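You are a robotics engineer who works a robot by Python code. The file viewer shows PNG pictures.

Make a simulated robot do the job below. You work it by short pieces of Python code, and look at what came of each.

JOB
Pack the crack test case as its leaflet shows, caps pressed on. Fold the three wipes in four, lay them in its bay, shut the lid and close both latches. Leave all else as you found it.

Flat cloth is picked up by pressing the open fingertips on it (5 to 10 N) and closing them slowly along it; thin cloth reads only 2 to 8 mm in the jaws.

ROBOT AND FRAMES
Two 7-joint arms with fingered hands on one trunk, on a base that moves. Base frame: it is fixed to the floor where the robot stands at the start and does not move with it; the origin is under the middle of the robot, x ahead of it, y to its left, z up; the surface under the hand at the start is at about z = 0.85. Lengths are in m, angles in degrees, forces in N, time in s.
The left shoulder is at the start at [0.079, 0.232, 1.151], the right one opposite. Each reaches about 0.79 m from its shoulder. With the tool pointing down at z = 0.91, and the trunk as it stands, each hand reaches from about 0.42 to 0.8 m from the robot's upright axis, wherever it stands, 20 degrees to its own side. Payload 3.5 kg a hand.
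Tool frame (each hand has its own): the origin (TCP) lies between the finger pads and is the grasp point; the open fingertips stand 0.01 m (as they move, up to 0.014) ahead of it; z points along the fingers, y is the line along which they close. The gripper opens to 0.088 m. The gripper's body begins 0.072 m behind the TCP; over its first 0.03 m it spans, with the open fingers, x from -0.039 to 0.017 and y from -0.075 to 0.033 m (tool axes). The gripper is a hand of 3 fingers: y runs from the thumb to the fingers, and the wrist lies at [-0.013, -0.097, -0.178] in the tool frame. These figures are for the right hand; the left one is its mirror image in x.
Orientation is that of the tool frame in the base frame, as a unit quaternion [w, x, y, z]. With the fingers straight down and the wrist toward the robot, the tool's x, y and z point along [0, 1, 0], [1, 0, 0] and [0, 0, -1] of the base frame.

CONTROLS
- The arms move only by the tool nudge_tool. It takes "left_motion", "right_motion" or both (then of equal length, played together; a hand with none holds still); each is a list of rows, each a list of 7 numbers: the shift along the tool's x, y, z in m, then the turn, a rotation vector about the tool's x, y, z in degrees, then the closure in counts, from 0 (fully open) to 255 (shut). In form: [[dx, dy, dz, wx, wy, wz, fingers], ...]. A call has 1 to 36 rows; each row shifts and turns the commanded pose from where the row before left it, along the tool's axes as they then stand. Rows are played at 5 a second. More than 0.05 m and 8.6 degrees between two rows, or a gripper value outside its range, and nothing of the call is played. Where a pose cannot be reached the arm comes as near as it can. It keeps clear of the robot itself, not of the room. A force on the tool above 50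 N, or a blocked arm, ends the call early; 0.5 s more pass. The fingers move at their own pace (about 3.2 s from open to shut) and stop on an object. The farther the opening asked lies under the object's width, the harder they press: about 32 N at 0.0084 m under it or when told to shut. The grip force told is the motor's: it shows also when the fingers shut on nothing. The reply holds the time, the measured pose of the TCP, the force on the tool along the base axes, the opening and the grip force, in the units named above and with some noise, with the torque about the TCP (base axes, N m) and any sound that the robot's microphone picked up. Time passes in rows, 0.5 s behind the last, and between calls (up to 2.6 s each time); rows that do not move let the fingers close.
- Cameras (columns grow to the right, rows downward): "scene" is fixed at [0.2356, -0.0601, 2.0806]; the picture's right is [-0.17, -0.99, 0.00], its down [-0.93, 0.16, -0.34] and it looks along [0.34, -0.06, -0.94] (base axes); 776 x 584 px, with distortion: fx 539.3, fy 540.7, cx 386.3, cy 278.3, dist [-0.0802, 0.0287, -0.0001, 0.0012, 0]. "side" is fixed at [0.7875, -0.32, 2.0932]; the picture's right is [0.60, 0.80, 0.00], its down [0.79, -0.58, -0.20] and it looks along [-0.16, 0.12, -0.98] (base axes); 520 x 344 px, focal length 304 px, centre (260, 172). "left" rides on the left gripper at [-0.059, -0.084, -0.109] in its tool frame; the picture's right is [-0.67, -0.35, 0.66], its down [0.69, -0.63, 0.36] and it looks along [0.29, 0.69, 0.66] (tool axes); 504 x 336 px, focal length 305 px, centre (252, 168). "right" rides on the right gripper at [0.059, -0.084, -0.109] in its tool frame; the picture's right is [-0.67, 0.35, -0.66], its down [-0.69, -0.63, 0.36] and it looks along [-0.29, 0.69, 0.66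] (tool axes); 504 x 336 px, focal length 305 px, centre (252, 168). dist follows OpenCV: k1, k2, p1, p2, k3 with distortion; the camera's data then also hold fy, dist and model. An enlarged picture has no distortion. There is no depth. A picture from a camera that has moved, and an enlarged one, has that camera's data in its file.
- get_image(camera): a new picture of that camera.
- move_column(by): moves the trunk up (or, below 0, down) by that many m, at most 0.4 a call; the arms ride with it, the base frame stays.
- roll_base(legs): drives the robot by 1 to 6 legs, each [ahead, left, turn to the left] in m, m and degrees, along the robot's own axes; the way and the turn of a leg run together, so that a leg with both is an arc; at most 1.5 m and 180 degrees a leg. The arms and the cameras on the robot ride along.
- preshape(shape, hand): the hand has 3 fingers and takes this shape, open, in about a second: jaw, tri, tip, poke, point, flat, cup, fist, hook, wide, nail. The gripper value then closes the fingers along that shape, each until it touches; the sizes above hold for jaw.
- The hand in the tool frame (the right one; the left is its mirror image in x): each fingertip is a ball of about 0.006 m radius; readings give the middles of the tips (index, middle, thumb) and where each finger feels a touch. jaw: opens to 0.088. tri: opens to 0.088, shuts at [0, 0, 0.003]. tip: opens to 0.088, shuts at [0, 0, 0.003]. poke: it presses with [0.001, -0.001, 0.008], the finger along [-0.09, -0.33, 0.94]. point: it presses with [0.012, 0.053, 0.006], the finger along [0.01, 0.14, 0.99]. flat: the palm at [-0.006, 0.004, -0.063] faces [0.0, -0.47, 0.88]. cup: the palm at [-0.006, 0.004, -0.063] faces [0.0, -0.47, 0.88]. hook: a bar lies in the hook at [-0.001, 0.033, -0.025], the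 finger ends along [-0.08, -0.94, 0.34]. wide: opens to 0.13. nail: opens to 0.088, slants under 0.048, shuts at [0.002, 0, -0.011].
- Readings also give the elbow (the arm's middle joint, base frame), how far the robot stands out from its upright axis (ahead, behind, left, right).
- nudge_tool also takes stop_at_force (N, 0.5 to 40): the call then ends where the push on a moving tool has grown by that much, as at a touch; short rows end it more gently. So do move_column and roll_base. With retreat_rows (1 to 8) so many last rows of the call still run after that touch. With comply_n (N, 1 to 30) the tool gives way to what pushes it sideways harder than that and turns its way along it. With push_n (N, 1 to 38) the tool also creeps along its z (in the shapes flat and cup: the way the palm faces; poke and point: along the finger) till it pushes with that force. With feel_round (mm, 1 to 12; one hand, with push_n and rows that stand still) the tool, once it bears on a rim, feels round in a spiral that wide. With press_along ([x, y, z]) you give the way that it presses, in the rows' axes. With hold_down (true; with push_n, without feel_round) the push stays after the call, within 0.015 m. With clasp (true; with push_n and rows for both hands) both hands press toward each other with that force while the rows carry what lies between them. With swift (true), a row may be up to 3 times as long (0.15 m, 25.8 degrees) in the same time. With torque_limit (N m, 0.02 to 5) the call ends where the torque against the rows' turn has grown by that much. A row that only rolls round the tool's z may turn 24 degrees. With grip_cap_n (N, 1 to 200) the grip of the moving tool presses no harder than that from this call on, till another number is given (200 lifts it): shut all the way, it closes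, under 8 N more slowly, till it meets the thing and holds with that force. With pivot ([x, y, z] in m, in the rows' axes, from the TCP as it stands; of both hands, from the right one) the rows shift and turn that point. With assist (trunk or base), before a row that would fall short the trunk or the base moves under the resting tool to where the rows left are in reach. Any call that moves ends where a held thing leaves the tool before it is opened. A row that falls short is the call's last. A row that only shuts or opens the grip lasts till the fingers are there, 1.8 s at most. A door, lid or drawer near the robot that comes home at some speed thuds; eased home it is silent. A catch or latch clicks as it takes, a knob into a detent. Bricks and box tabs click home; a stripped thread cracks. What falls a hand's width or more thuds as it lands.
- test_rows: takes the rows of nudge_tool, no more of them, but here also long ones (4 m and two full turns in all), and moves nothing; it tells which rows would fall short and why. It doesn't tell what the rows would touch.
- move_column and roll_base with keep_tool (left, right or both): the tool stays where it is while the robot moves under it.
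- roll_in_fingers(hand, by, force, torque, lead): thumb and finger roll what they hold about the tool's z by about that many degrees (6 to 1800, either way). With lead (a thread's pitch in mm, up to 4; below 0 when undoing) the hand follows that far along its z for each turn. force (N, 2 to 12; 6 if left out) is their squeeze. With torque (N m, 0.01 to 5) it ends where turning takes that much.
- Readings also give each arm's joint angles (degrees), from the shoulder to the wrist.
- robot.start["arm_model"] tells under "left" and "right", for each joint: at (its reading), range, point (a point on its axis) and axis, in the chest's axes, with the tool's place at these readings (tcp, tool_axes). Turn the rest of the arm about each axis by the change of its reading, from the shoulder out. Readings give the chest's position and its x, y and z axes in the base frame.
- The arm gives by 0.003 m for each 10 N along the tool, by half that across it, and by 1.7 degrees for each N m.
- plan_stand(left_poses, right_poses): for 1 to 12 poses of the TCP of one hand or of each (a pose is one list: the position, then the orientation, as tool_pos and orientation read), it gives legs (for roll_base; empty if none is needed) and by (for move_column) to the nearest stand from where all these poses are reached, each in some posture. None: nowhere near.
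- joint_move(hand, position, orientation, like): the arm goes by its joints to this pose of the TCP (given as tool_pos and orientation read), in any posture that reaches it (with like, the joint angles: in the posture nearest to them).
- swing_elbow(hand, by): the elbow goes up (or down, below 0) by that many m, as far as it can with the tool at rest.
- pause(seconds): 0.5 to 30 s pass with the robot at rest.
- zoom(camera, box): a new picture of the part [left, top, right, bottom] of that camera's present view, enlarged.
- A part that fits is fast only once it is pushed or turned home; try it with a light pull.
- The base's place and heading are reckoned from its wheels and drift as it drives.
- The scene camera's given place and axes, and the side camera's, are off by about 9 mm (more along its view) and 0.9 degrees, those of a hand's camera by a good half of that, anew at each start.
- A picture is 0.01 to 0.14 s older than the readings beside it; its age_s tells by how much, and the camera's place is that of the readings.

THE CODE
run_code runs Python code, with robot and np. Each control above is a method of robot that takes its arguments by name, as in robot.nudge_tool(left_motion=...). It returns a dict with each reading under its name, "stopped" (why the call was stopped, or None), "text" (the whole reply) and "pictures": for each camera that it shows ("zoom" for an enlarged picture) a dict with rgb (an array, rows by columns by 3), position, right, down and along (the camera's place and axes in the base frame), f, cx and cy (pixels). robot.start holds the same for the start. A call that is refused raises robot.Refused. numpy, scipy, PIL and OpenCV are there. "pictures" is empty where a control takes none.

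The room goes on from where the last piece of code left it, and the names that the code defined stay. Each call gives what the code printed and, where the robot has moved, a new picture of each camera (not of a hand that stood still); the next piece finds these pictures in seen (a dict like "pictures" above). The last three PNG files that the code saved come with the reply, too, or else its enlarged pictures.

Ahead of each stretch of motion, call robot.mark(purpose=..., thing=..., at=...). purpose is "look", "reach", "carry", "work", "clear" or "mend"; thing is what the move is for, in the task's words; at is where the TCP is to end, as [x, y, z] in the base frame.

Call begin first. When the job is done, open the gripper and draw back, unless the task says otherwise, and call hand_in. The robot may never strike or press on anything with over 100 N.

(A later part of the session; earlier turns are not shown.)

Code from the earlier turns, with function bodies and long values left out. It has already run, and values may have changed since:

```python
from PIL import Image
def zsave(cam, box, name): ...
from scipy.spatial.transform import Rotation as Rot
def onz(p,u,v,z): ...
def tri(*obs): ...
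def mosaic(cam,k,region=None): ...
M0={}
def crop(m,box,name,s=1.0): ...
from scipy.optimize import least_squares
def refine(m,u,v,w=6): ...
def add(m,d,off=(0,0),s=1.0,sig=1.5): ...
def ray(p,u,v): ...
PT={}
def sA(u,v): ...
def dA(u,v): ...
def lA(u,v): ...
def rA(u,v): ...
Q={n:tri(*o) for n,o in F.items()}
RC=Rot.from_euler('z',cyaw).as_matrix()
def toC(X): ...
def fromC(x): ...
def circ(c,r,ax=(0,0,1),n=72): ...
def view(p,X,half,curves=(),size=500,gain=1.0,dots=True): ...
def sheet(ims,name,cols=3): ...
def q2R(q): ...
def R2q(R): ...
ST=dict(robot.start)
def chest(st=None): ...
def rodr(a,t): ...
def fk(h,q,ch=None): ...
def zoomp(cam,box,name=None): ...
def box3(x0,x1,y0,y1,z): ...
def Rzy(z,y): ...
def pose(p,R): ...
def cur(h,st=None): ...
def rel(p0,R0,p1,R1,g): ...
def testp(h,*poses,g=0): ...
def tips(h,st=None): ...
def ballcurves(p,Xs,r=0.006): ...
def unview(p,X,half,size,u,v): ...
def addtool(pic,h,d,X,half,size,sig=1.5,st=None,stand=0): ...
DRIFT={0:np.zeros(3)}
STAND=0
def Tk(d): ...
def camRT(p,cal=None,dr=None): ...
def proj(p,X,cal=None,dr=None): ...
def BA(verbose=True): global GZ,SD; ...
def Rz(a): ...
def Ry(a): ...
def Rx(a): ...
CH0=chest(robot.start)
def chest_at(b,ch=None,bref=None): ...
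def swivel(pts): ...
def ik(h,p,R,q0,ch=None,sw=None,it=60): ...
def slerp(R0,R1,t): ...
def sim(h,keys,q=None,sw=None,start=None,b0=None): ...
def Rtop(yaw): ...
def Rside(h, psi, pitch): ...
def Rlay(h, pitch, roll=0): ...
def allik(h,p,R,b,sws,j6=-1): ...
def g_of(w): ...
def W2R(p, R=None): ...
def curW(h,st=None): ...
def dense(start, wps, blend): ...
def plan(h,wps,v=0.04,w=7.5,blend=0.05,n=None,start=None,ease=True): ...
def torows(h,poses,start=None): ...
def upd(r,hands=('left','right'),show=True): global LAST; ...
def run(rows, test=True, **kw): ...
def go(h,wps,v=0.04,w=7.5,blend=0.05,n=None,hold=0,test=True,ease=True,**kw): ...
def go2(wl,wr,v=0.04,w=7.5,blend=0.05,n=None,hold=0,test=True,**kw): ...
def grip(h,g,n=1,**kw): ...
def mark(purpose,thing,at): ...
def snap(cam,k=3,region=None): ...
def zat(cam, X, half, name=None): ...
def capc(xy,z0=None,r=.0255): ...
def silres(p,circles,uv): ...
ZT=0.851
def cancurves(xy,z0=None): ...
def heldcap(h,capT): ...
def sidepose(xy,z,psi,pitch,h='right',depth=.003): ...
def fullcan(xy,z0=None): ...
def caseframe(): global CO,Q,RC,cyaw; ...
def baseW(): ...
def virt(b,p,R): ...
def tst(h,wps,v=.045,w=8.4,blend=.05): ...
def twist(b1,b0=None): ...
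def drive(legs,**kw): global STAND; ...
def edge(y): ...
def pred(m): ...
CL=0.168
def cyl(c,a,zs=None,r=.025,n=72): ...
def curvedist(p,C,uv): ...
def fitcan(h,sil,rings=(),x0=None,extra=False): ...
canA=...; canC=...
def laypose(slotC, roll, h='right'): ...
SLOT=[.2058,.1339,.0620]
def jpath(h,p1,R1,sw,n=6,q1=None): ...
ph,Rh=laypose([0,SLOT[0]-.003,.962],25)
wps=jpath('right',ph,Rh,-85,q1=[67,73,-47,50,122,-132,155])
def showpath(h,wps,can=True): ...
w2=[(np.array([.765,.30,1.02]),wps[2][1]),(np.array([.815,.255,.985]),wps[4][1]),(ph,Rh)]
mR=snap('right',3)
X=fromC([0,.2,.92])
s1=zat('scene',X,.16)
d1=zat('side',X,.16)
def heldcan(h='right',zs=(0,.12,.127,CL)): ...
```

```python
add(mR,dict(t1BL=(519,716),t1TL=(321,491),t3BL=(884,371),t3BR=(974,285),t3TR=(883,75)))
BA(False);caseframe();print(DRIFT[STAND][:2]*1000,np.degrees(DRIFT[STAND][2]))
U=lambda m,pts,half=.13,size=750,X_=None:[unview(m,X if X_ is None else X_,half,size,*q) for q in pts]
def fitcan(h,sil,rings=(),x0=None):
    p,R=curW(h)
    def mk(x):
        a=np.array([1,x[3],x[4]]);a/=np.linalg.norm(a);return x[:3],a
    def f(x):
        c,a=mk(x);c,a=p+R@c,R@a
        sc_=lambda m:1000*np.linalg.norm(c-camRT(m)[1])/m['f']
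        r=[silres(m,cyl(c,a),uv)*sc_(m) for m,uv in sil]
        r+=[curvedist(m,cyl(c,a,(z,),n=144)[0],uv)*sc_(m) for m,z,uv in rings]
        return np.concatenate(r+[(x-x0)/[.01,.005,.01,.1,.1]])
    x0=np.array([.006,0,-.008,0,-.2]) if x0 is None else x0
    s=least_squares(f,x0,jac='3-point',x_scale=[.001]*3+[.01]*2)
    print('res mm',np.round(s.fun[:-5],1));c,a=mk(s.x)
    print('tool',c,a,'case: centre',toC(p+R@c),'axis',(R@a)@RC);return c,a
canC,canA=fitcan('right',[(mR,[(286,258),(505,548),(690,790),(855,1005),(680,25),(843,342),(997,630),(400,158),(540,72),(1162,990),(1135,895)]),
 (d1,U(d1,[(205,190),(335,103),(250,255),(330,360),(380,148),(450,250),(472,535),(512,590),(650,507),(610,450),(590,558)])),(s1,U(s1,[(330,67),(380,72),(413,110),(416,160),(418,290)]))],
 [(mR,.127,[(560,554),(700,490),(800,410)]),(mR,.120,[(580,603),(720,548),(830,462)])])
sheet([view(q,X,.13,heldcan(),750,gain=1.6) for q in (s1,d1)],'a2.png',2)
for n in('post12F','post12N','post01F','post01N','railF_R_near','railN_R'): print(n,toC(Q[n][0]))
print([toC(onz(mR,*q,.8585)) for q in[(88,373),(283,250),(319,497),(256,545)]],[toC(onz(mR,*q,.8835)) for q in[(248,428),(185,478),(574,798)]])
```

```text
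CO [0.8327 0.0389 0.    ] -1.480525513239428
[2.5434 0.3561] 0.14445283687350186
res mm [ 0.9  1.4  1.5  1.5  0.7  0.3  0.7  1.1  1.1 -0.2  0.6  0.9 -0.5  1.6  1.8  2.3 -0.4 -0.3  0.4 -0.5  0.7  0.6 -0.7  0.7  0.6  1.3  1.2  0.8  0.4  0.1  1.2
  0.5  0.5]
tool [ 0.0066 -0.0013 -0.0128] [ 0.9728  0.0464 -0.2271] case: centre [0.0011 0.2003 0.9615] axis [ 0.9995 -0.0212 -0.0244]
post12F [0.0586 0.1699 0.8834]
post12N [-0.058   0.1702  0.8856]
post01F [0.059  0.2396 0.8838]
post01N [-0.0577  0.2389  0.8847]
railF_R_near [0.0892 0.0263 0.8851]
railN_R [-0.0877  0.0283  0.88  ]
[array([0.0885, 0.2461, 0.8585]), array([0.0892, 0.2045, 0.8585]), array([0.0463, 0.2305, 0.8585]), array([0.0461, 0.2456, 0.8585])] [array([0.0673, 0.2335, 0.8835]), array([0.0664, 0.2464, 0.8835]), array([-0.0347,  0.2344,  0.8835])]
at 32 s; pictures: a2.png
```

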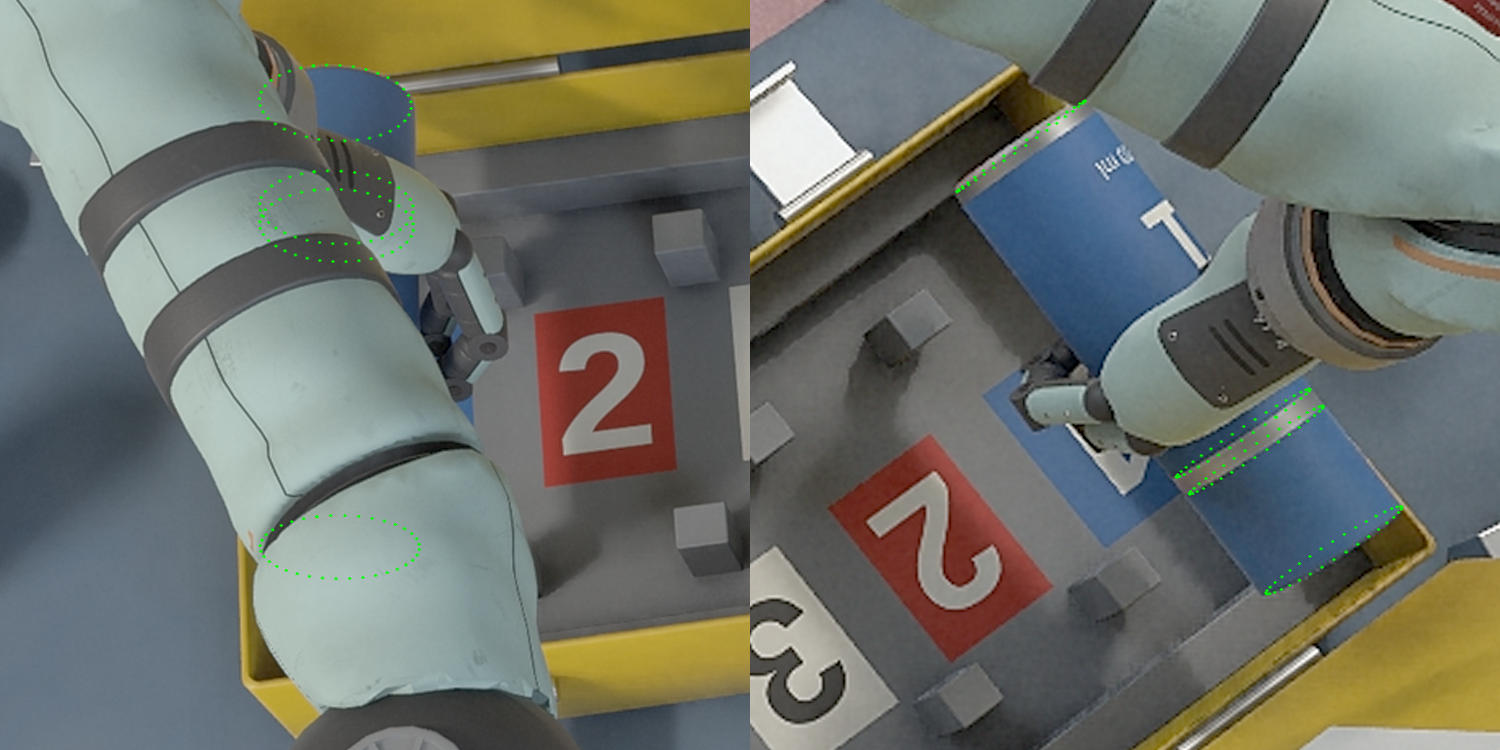

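```python
CR=.026
def cyl(c,a,zs=None,r=.026,n=72):
    zs=(0,CL) if zs is None else zs
    return [circ(np.array(c)+np.array(a)*(z-CL/2),r,a,n) for z in zs]
SLOT=[.2057,.1340,.0622]
a=laypose([0,SLOT[0]-.001,.94],18);b=laypose([0,SLOT[0],.916],10)
print(tst('right',[a,b,laypose([0,SLOT[0],.883],7)]))
go('right',[a,b],v=.015,w=4,hold=1)
print('want',b[0])
mR=snap('right',3);d1=zat('side',X,.16);s1=zat('scene',X,.16)
def slotcurves(i,z=.884):
    y=SLOT[i];return [np.array([fromC([x,y+s*.0274,z]) for x in(-.0885,.0885)]) for s in(1,-1)]
sheet([view(d1,X,.13,heldcan()+slotcurves(0),750,gain=1.6),view(mR,X,.09,heldcan(),750,gain=1.6)],'a2.png',2)
```

```text
[3] every row is in reach
t 34.2 stopped: None
  right pos [0.8281 0.2454 0.9058] F [-0.3, -0.3, -0.8] M [0.21, -0.13, 0.06] open 0.0343 grip 31.6 q [70.7, 70.7, -61.2, 55.0, 122.5, -136.6, 162.7] elb [0.584, 0.192, 1.124]
  >> right_touch: [[0.0051, 0.023, 0.0013], [-0.0068, 0.0243, 0.0019], [0.0012, -0.0243, -0.0012]] | right joints allow a turn about the tool's z of: [20.0, -160.0]
want [0.8288 0.245  0.9049]
at 34 s; pictures: scene, right, side, a2.png
```

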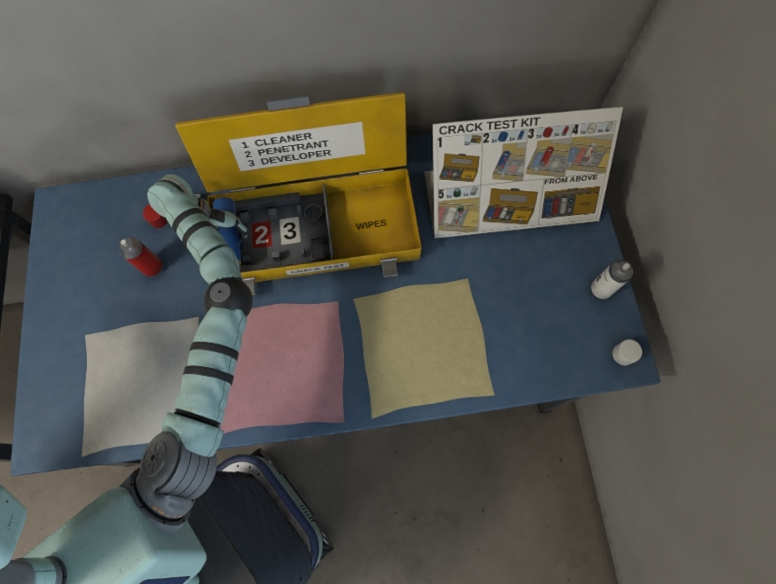

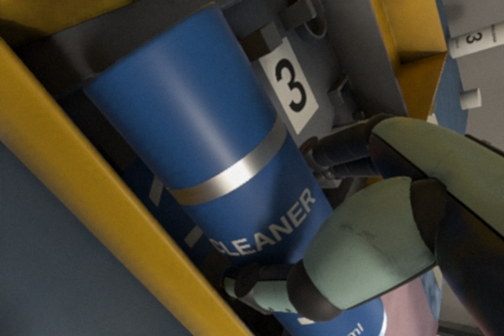

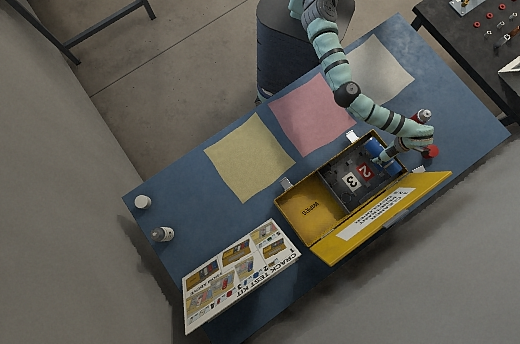

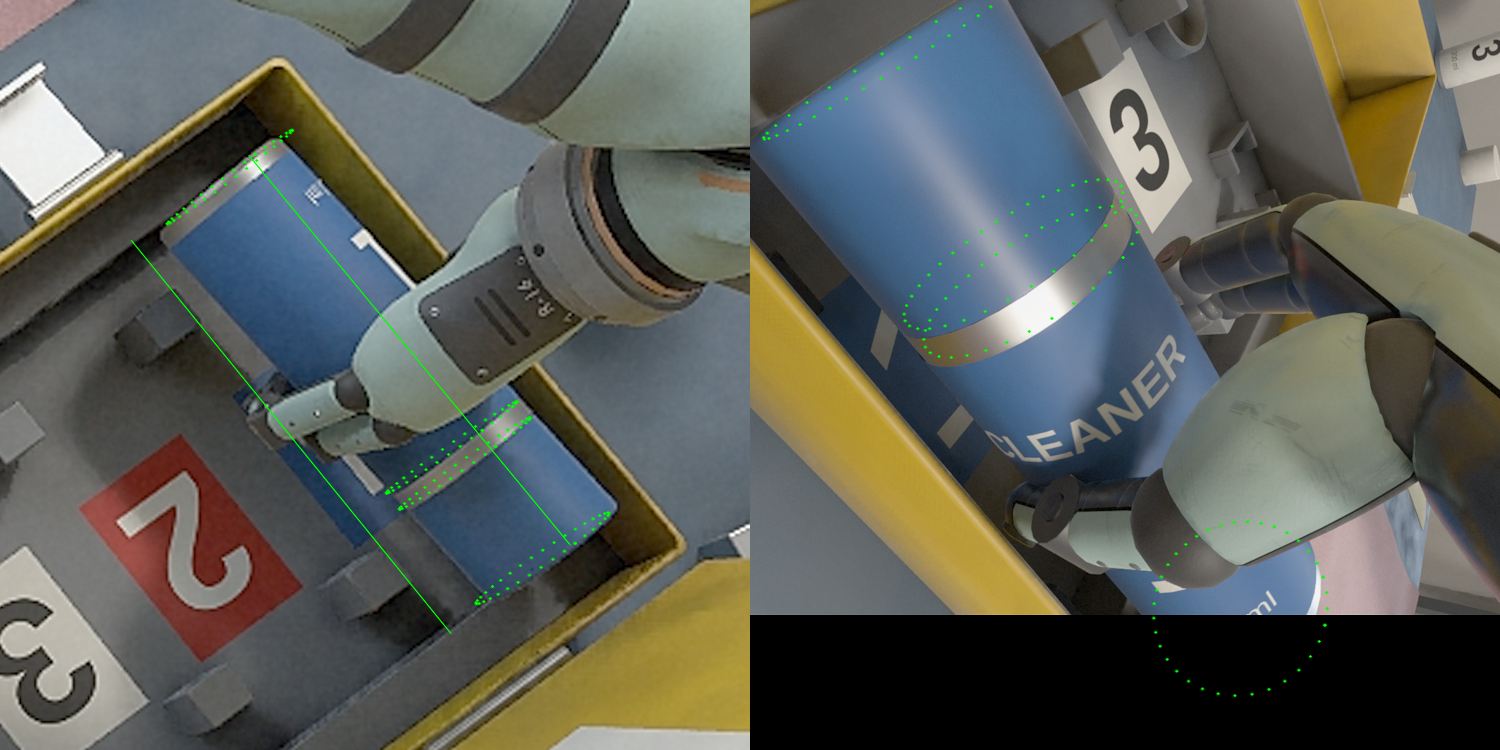

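```python
canA=np.array([.9728,.022,-.2271]);canA/=np.linalg.norm(canA)
c=laypose([0,SLOT[0],.898],8);d=laypose([0,SLOT[0],.882],7)
go('right',[c,d],v=.005,w=2,ease=False,stop_at_force=7)
p,R=curW('right');print('can centre',toC(p+R@canC))
mR=snap('right',3);d1=zat('side',X,.16);s1=zat('scene',X,.16)
def slotcan(i): return cyl(fromC([0,SLOT[i],.8845]),RC[:,0],(0,.12,.127,CL))
sheet([view(d1,X,.13,slotcan(0),750,gain=1.6),view(s1,X,.13,slotcan(0),750,gain=1.6)],'a2.png',2)
```

```text
t 36.6 stopped: stopped in row 7 (right hand): the force on the tool changed by as much as was asked; the commanded pose now lies on the row's line, as far along as the tool got
  right pos [0.8283 0.2445 0.8739] F [0.1, 0.5, 2.2] M [0.15, -0.05, 0.06] open 0.0343 grip 31.9 q [69.1, 66.5, -62.3, 50.5, 117.8, -133.8, 161.3] elb [0.588, 0.207, 1.106]
  >> right_touch: [[0.0055, 0.0226, 0.0014], [-0.0077, 0.0235, 0.001], [0.0017, -0.0252, -0.003]] | right joints allow a turn about the tool's z of: [10.0, -160.0] | stopped in row 7 (right hand): the force on the tool changed by as much as was asked; the commanded pose now lies on the row's line, as far along as the tool got
can centre [-0.0004  0.2056  0.8849]
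at 37 s; pictures: scene, right, side, a2.png
```

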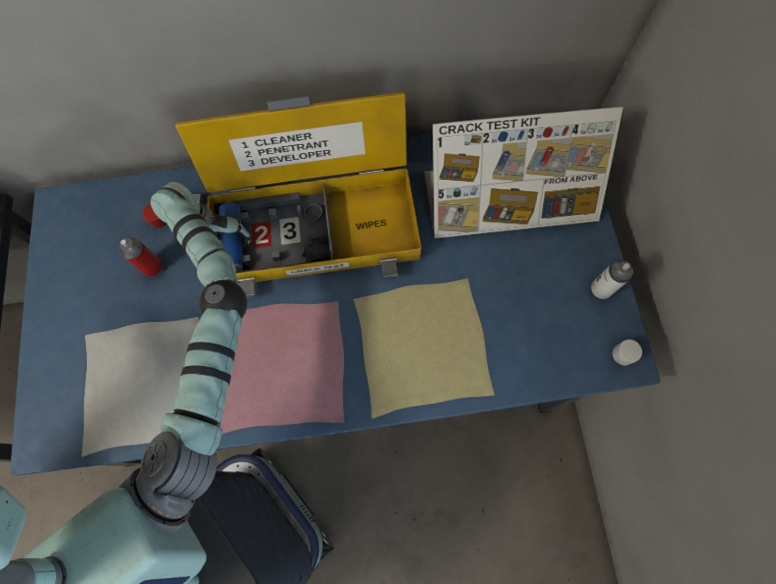

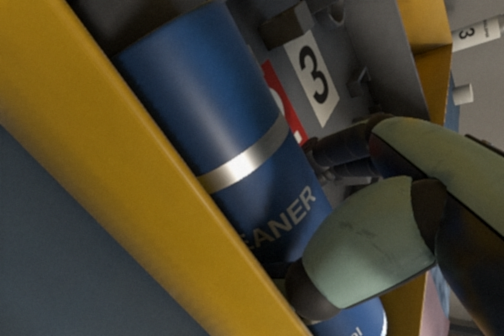

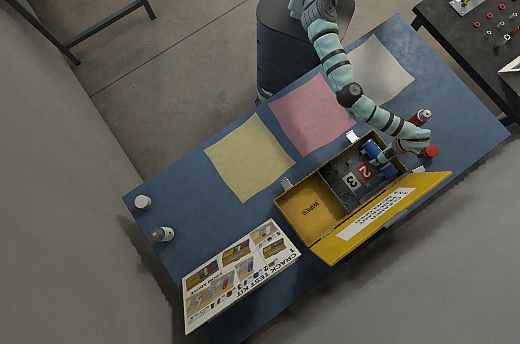

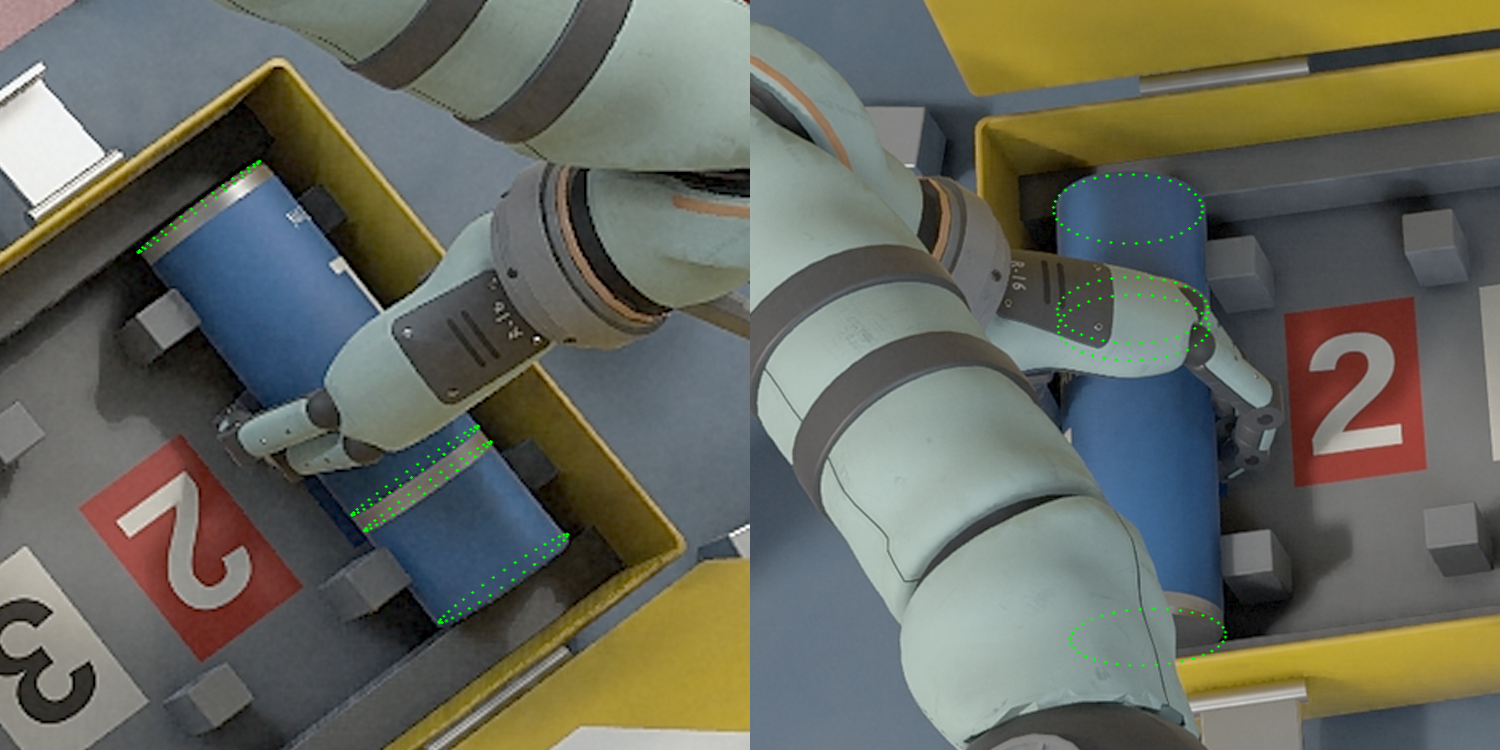

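```python
p,R=curW('right')
mark('clear','blue can',p+[0,0,.09])
rows=torows('right',[(p+[0,-.001,.0005],R,g_of(.057))])
run({'right':rows},False)
print(ST['right_fingertips'])
p,R=curW('right');R2=RC@Rx(12)@RC.T@R
go('right',[(p+[0,0,.02],R),(p+[-.002,-.003,.05],slerp(R,R2,.7)),(p+[-.005,-.003,.085],R2)],v=.015,w=4,blend=.01)
d1=zat('side',X,.16);s1=zat('scene',X,.16)
sheet([view(d1,X,.13,slotcan(0),750,gain=1.6),view(s1,X,.13,slotcan(0),750,gain=1.6)],'a2.png',2)
ims=[]
for h in('left','right'):
    st=robot.start;pp,RR=cur(h,st);pf,Rf,pts,axs=fk(h,st[h+'_joint angles'],CH0);pts=pts+(pp-pf)
    mx=1 if h=='right' else -1
    cam=pp+RR@[.059*mx,-.084,-.109]
    for c in('scene','side'):
        m=M0[c];ims.append(view(m,pts[5]*.6+cam*.4,.13,ballcurves(m,[pts[5]],.042)+ballcurves(m,[pts[6]],.036)+ballcurves(m,[cam],.022)+ballcurves(m,[pts[5]-axs[4]*s*(1 if h=='right' else -1) for s in(.08,.16)],.04),600,gain=1.5))
sheet(ims,'a1.png',2)
```

```text
t 37.3 stopped: None
  right pos [0.8285 0.244  0.8737] F [0.2, -0.6, 1.4] M [0.19, -0.01, 0.03] open 0.0429 grip 0.2 q [69.1, 66.5, -62.3, 50.4, 117.8, -133.8, 161.3] elb [0.588, 0.207, 1.106]
  >> right_touch: [[0.0054, 0.0232, 0.0017], [-0.0069, 0.0232, 0.0003], [0.0021, -0.0259, -0.0035]] | right joints allow a turn about the tool's z of: [10.0, -160.0]
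[[0.0053, 0.0259, 0.0029], [-0.0065, 0.0274, 0.0025], [0.0028, -0.03, 0.0029]]
t 39.5 stopped: None
  right pos [0.8232 0.2405 0.959 ] F [0.3, 0.4, 0.7] M [0.02, -0.09, 0.14] open 0.0577 grip 0.0 q [75.5, 78.0, -63.2, 56.9, 133.9, -136.9, 160.3] elb [0.575, 0.169, 1.1579]
  >> right joints allow a turn about the tool's z of: [20.0, -160.0]
at 39 s; pictures: scene, right, side, a2.png, a1.png
```

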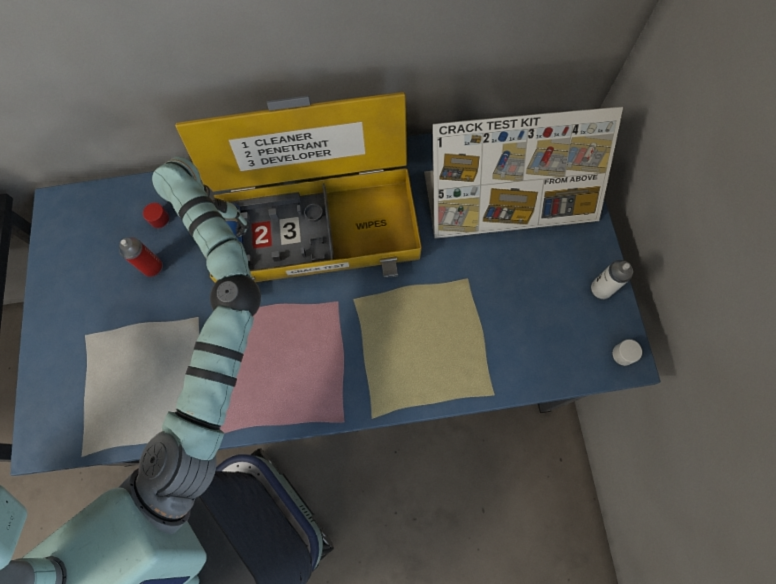

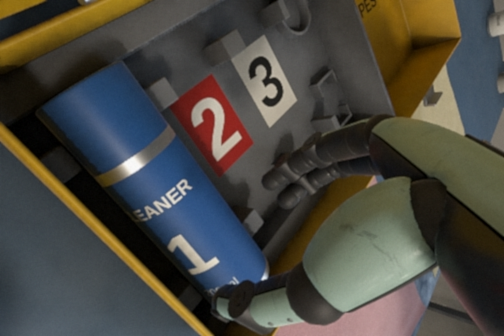

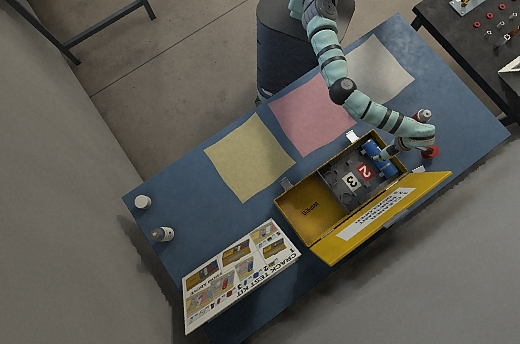

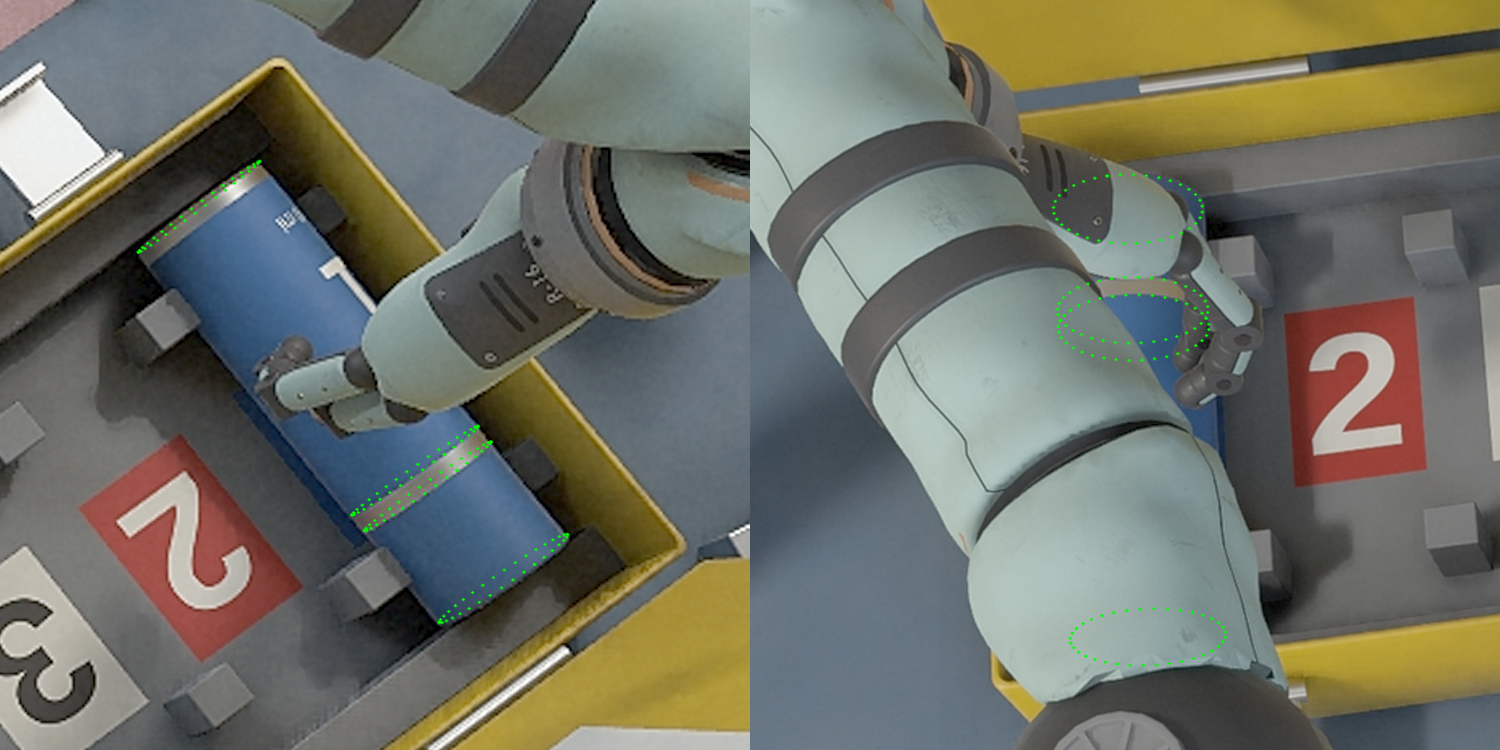

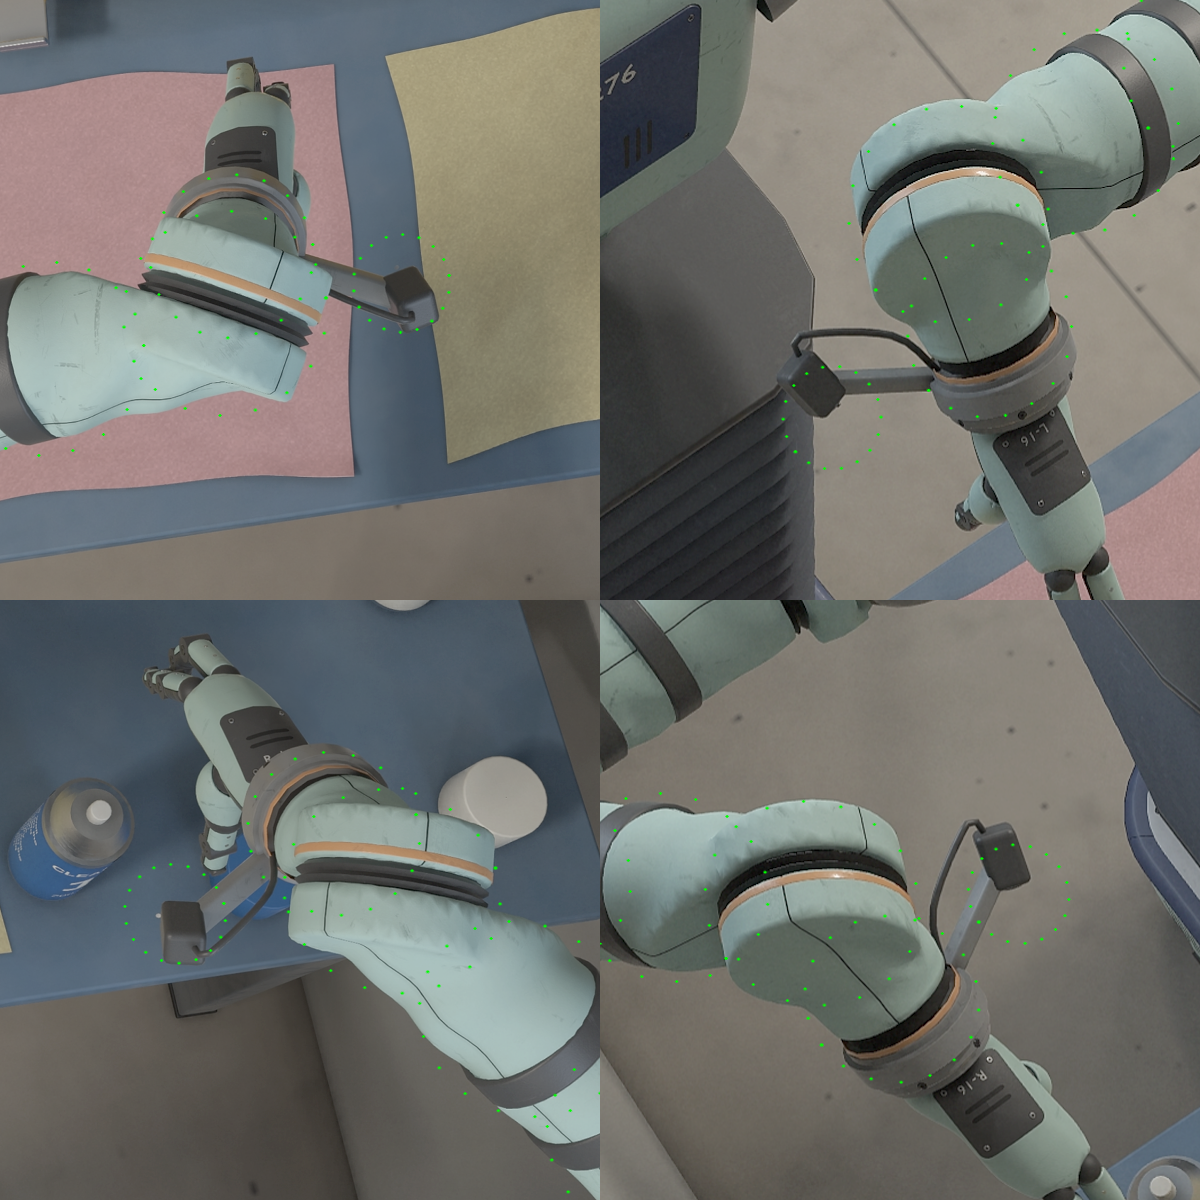

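```python
def chW():
    A,t=Tk(DRIFT[STAND]);cp,cR=chest();return (A@cp+t,A@cR)
def segd(P,a,b):
    t=np.clip((P-a)@(b-a)/((b-a)@(b-a)),0,1);return np.linalg.norm(P-a-t[:,None]*(b-a),axis=1)
def armclear(h,q,p,R,P,ch=None):
    pf,Rf,pts,axs=fk(h,q,ch or chW());pts=pts+(p-pf);mx=np.array([1 if h=='right' else -1,1,1])
    T=lambda x:p+R@(np.array(x)*mx)
    d={}
    v=P-pts[5];ax=np.abs(v@axs[5]);rad=np.sqrt(np.maximum((v**2).sum(1)-ax**2,0))
    d['disc']=np.hypot(np.maximum(rad-.043,0),np.maximum(ax-.03,0)).min()
    u=(pts[4]-pts[5]);u/=np.linalg.norm(u)
    d['fore']=min(segd(P,pts[5]+u*.05,pts[4]).min()-.041,segd(P,pts[4],pts[3]).min()-.05)
    d['upper']=segd(P,pts[3],pts[1]).min()-.055
    d['ring']=segd(P,T([-.013,-.058,-.127]),T([-.013,-.08,-.155])).min()-.036
    d['cam']=min(np.linalg.norm(P-T([.064,-.094,-.119]),axis=1).min()-.021,segd(P,T([.064,-.094,-.119]),T([.01,-.066,-.13])).min()-.011)
    d['palm']=segd(P,T([-.008,.005,-.075]),T([-.012,-.045,-.11])).min()-.024
    return d
def canpts(xy,capped=False):
    prof=[(z,.026) for z in np.arange(0,.128,.008)]+([(z,.026) for z in(.135,.145,.155,.168)]+[(.168,.013)] if capped else [(.129,.025),(.14,.019),(.149,.0145),(.161,.0055)])
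    return np.vstack([circ([*xy[:2],ZT+z],r,n=24) for z,r in prof])
def lidpts(ang=104):
    a=np.radians(ang);return np.array([fromC([.112-s*np.cos(a),y,.919+s*np.sin(a)]) for s in np.linspace(0,.225,24) for y in np.linspace(-.25,.25,51)]+[fromC([.112-s*np.cos(a),y,.919+s*np.sin(a)]) for s in(.235,.25) for y in np.linspace(-.045,.045,7)])
RP=canpts(PT['nozR']);LP=lidpts()
cR_=PT['capR']
qg=np.array([60,70,-40,30,100,-90,60.])
for yaw in(-10,0,10,20,30,45,60):
  for tilt in(0,):
    R=Rtop(yaw);p=np.array([*cR_[:2],.878])
    for sw in(-60,-110):
        q,ep,er,pts=ik('right',p,R,qg,chW(),sw,it=100)
        print(yaw,sw,np.round(q),'err %.3f'%ep,{k:round(float(v),3) for k,v in armclear('right',q,p,R,RP).items() if k not in('upper','palm')},'lid %.3f'%min(armclear('right',q,p,R,LP).values()))
```

```text
-10 -60 [ 68.  44. -34.  42.  55. -79.  71.] err 0.000 {'disc': 0.007, 'fore': 0.014, 'ring': 0.017, 'cam': 0.037} lid 0.118
-10 -110 [ 85.  53. -90.  43.  89. -61.  78.] err 0.000 {'disc': 0.008, 'fore': 0.027, 'ring': 0.017, 'cam': 0.037} lid 0.118
0 -60 [ 66.  46. -32.  44.  58. -74.  58.] err 0.000 {'disc': 0.013, 'fore': 0.025, 'ring': 0.022, 'cam': 0.019} lid 0.118
0 -110 [ 84.  56. -89.  45.  91. -54.  65.] err 0.000 {'disc': 0.013, 'fore': 0.037, 'ring': 0.022, 'cam': 0.019} lid 0.118
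10 -60 [ 65.  48. -31.  44.  64. -69.  44.] err 0.000 {'disc': 0.021, 'fore': 0.038, 'ring': 0.031, 'cam': 0.003} lid 0.114
10 -110 [ 84.  57. -89.  45.  97. -48.  48.] err 0.000 {'disc': 0.021, 'fore': 0.048, 'ring': 0.031, 'cam': 0.003} lid 0.114
20 -60 [ 66.  49. -31.  42.  71. -66.  28.] err 0.000 {'disc': 0.033, 'fore': 0.049, 'ring': 0.04, 'cam': -0.011} lid 0.104
20 -110 [ 83.  57. -88.  42. 107. -45.  28.] err 0.000 {'disc': 0.033, 'fore': 0.059, 'ring': 0.04, 'cam': -0.011} lid 0.104
30 -60 [ 67.  48. -31.  36.  81. -64.  10.] err 0.000 {'disc': 0.046, 'fore': 0.059, 'ring': 0.05, 'cam': -0.014} lid 0.094
30 -110 [ 82.  56. -88.  37. 122. -45.   6.] err 0.000 {'disc': 0.046, 'fore': 0.068, 'ring': 0.05, 'cam': -0.014} lid 0.094
45 -60 [ 160.   89.  147.  105.  -92.  108. -171.] err 0.612 {'disc': 0.237, 'fore': 0.197, 'ring': 0.065, 'cam': 0.005} lid 0.079
45 -110 [ 82.  46. -82.  11. 145. -59. -28.] err 0.001 {'disc': 0.07, 'fore': 0.073, 'ring': 0.065, 'cam': 0.005} lid 0.074
60 -60 [ 78.  38.  44.  11.  35. -77. -43.] err 0.012 {'disc': 0.085, 'fore': 0.072, 'ring': 0.08, 'cam': 0.031} lid 0.055
60 -110 [  88.   46. -134.    2.  164.  -83.  -41.] err 0.182 {'disc': 0.071, 'fore': 0.03, 'ring': 0.08, 'cam': 0.031} lid 0.061
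at 39 s; pictures: none, as the robot has not moved
```

```python
res=[]
q0=np.array([75,52,-60,45,75,-64,60.])
for yaw in(-40,-30,-20,-12,-6,0,5):
  for pit in(-10,0,10,20,30,40):
    for tilt in(-5,0):
        R=Rtop(yaw)@Ry(pit)@Rx(tilt*-1);p=np.array([*cR_[:2],.879])
        q,ep,er,pts=ik('right',p,R,q0,chW(),-100,it=40)
        if ep>.001: continue
        d=armclear('right',q,p,R,RP);res.append((min(d.values()),yaw,pit,tilt,np.round(q),np.round(pts[5],3),min(d,key=d.get),round(min(armclear('right',q,p,R,LP).values()),3)))
for r in sorted(res,key=lambda r:-r[0])[:14]: print(np.round(r[0],4),*r[1:])
print(Rside('right',70,60),Rtop(-20)@Ry(30),Rtop(-20)@Ry(-30))
```

```text
0.0443 5 40 -5 [ 72.  55. -71.  25. 154. -49.   9.] [0.875 0.3   1.013] cam 0.04
0.0377 0 40 -5 [ 69.  60. -70.  37. 141. -39.  20.] [0.864 0.307 1.013] cam 0.049
0.0326 5 40 0 [ 68.  61. -69.  40. 143. -35.  13.] [0.859 0.304 1.007] cam 0.049
0.0306 -6 40 -5 [ 68.  63. -69.  47. 124. -32.  37.] [0.851 0.316 1.013] cam 0.059
0.0303 5 30 -5 [ 74.  57. -73.  32. 134. -46.  21.] [0.873 0.325 1.033] cam 0.056
0.0298 -6 10 -5 [ 80.  55. -77.  40.  96. -57.  62.] [0.86 0.4  1.06] cam 0.104
0.0271 -12 20 -5 [ 76.  60. -74.  48.  93. -49.  72.] [0.85  0.379 1.049] cam 0.091
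0.0263 0 30 -5 [ 73.  60. -72.  40. 123. -42.  34.] [0.864 0.332 1.033] cam 0.064
0.0261 0 0 -5 [ 82.  50. -78.  34.  95. -62.  54.] [0.864 0.423 1.065] disc 0.118
0.0253 0 40 0 [ 66.  64. -68.  47. 128. -29.  28.] [0.848 0.312 1.007] cam 0.058
0.0249 -12 10 -5 [ 80.  55. -77.  42.  92. -59.  73.] [0.856 0.409 1.06 ] disc 0.103
0.0241 -12 40 -5 [ 67.  65. -69.  53. 105. -28.  59.] [0.839 0.326 1.013] cam 0.069
0.023 -6 30 -5 [ 72.  62. -72.  47. 109. -39.  51.] [0.854 0.341 1.033] cam 0.073
0.023 0 10 -5 [ 79.  55. -76.  38. 101. -55.  51.] [0.864 0.391 1.06 ] cam 0.1
[[ 0.2962  0.9397  0.171 ]
 [ 0.8138 -0.342   0.4698]
 [ 0.5     0.     -0.866 ]] [[ 0.2962  0.9397  0.171 ]
 [ 0.8138 -0.342   0.4698]
 [ 0.5     0.     -0.866 ]] [[ 0.2962  0.9397 -0.171 ]
 [ 0.8138 -0.342  -0.4698]
 [-0.5     0.     -0.866 ]]
at 39 s; pictures: none, as the robot has not moved
```

```python
def fingclear(h,p,R,g,P):
    w=0.088*(1-g/255)/2;mx=np.array([1 if h=='right' else -1,1,1]);T=lambda x:p+R@(np.array(x)*mx)
    segs=[([.005,w+.006,.003],[.008,w*.6+.028,-.03]),([-.009,w+.006,.003],[-.016,w*.6+.03,-.03]),([.008,w*.6+.028,-.03],[.008,.03,-.068]),([-.016,w*.6+.03,-.03],[-.016,.03,-.068]),([0,-w-.006,.003],[0,-w*.5-.022,-.045]),([0,-w*.5-.022,-.045],[0,-.022,-.085])]
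    return min(segd(P,T(a),T(b)).min()-r for (a,b),r in zip(segs,(.007,.007,.008,.008,.008,.014)))
def check(h,wps,obs,v=.03,verbose=False,**kw):
    P=plan(h,wps,v=v,w=6,ease=False,**kw);q=np.array(ST[h+'_joint angles'],float);ch=chW();worst={}
    for i,(pp,RR,g) in enumerate(P):
        q,ep,er,pts=ik(h,pp,RR,q,ch)
        for n,O in obs.items():
            d=armclear(h,q,pp,RR,O,ch);d['fing']=fingclear(h,pp,RR,g,O);k=min(d,key=d.get)
            if n not in worst or d[k]<worst[n][0]: worst[n]=(round(float(d[k]),3),k,f'{i+1}/{len(P)}')
        if verbose: print(np.round(pp,3),np.round(q),'%.3f'%ep,np.round(pts[3],2))
    print(worst,'end q',np.round(q),'elb',np.round(pts[3],2),'|',tst(h,wps))
Rr=Rtop(-6)@Ry(10)@Rx(3)
pcap=np.array([*PT['capR'][:2],.8765])+Rtop(-6)@[.001,0,0]
p,R=curW('right')
wps=[([.86,.33,.99],slerp(R,Rr,.55),g_of(.072)),([*pcap[:2],.985],Rr),([*pcap[:2],.93],Rr)]
check('right',wps+[(pcap,Rr)],dict(can=RP,lid=LP))
```

```text
{'can': (0.023, 'disc', '18/18'), 'lid': (0.049, 'fing', '10/18')} end q [ 69.  52. -46.  44.  74. -66.  65.] elb [0.6  0.27 1.07] | [13] every row is in reach
at 39 s; pictures: scene, side
```

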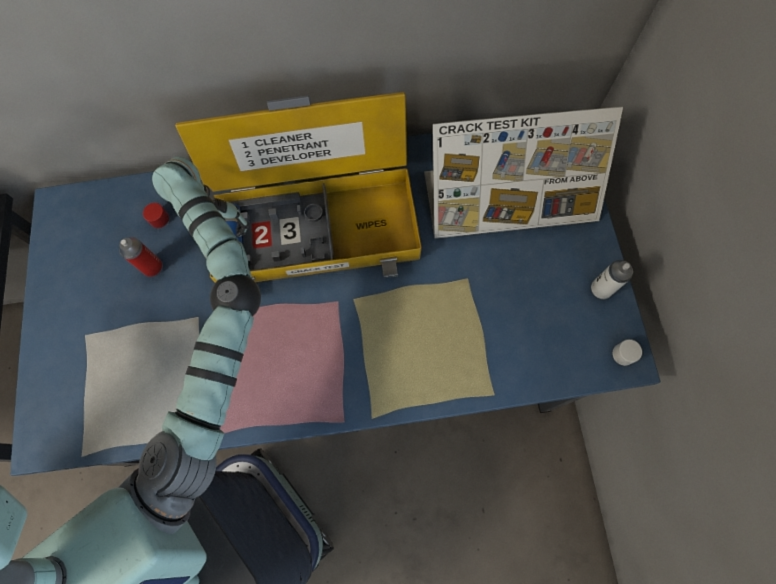

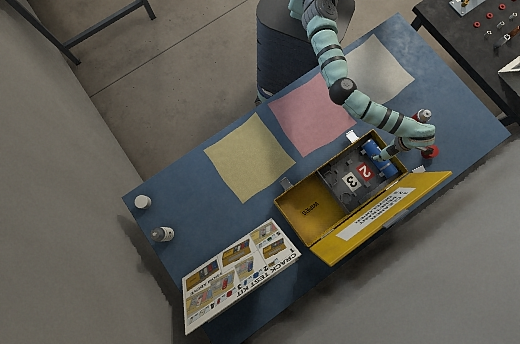

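```python
mark('reach','red cap',pcap)
go('right',wps,v=.035)
def capc(xy,z0=None,r=.0255):
    z0=ZT if z0 is None else z0
    return [circ([*xy[:2],z],r) for z in (z0,z0+.04)]
X=np.array([*PT['capR'][:2],.87]);mR=snap('right',3);X2=np.array([*PT['nozR'][:2],1.02]);d1=zat('side',X2,.15);s1=zat('scene',X2,.15)
sheet([view(mR,X,.05,capc(PT['capR']),500,gain=1.5),view(d1,X2,.13,cancurves(PT['nozR']),500,gain=1.5),view(s1,X2,.13,cancurves(PT['nozR']),500,gain=1.5)],'a1.png')
```

```text
t 43.0 stopped: None
  right pos [0.9453 0.4371 0.9293] F [0.5, 0.2, 1.1] M [0.2, 0.11, -0.1] open 0.0725 grip 0.0 q [71.6, 56.1, -44.3, 49.6, 77.2, -74.4, 68.2] elb [0.598, 0.257, 1.095]
  >> right joints allow a turn about the tool's z of: [30.0, -50.0]
at 43 s; pictures: scene, right, side, a1.png
```

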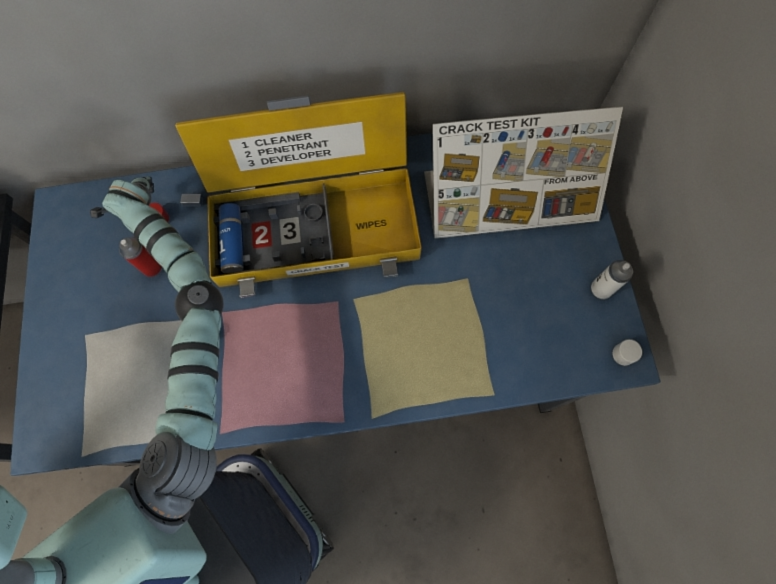

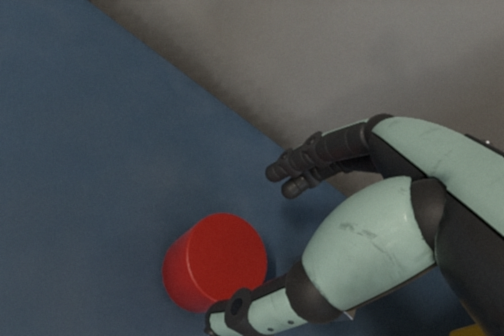

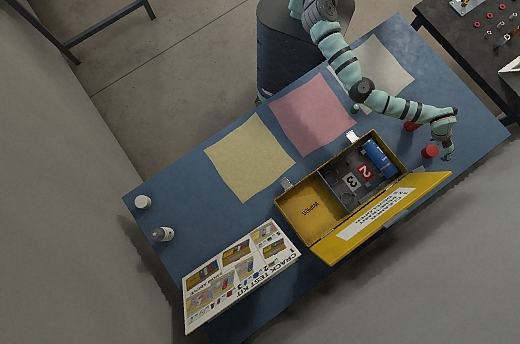

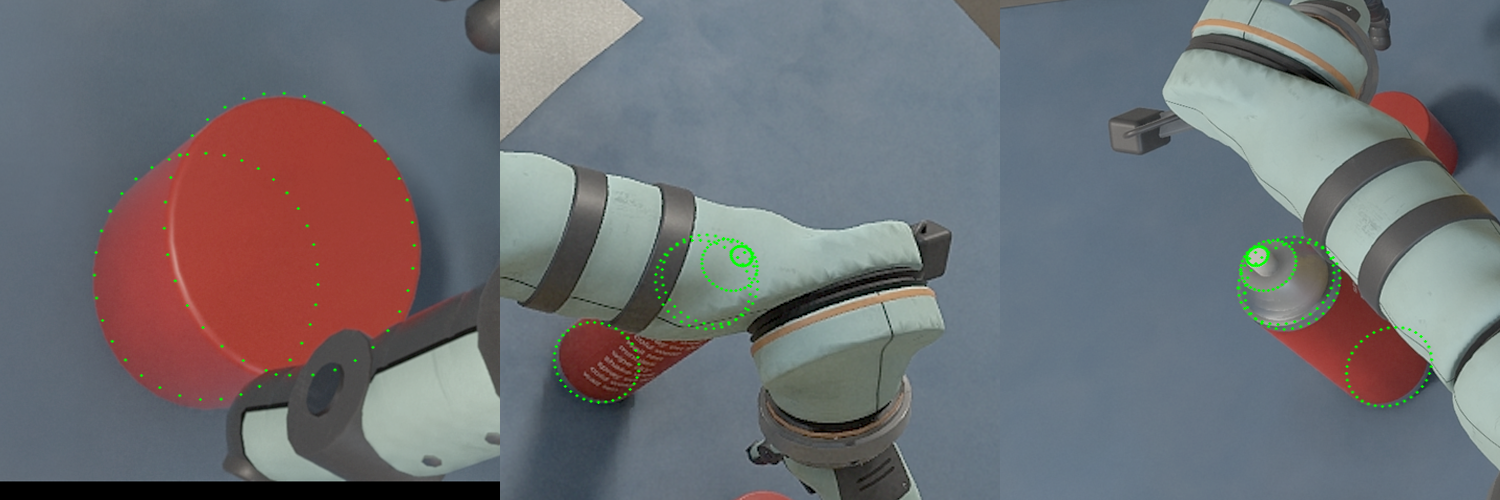

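```python
pcap=np.array([PT['capR'][0]-.0005,PT['capR'][1]-.0005,.876])+Rtop(-6)@[.0015,0,0]
go('right',[(pcap,Rr)],v=.02)
grip('right',255)
print(ST['right_fingertips'])
mR=snap('right',3);d1=zat('side',X,.1);s1=zat('scene',X2,.15)
sheet([view(mR,X,.05,capc(PT['capR']),500,gain=1.5),view(d1,X,.05,capc(PT['capR']),500,gain=1.5),view(s1,X2,.13,cancurves(PT['nozR']),500,gain=1.5)],'a1.png')
```

```text
t 44.4 stopped: None
  right pos [0.945  0.4363 0.8763] F [0.5, 0.1, 1.1] M [-0.01, 0.16, 0.03] open 0.0725 grip 0.0 q [67.8, 53.0, -44.9, 46.4, 73.4, -67.2, 66.0] elb [0.594, 0.263, 1.071]
  >> right joints allow a turn about the tool's z of: [30.0, -40.0]
t 46.7 stopped: None
  right pos [0.9451 0.4362 0.8766] F [0.3, 0.2, 1.0] M [-0.01, 0.13, 0.02] open 0.0346 grip 32.0 q [67.9, 53.0, -44.9, 46.4, 73.4, -67.2, 66.0] elb [0.594, 0.263, 1.072]
  >> right_touch: [[0.0015, 0.0216, 0.002], [-0.0094, 0.0212, 0.0032], [0.0006, -0.023, 0.0028]] | right joints allow a turn about the tool's z of: [30.0, -40.0]
[[0.0028, 0.0251, 0.003], [-0.0103, 0.0252, 0.0029], [0.0012, -0.0262, 0.0023]]
at 47 s; pictures: scene, right, side, a1.png
```

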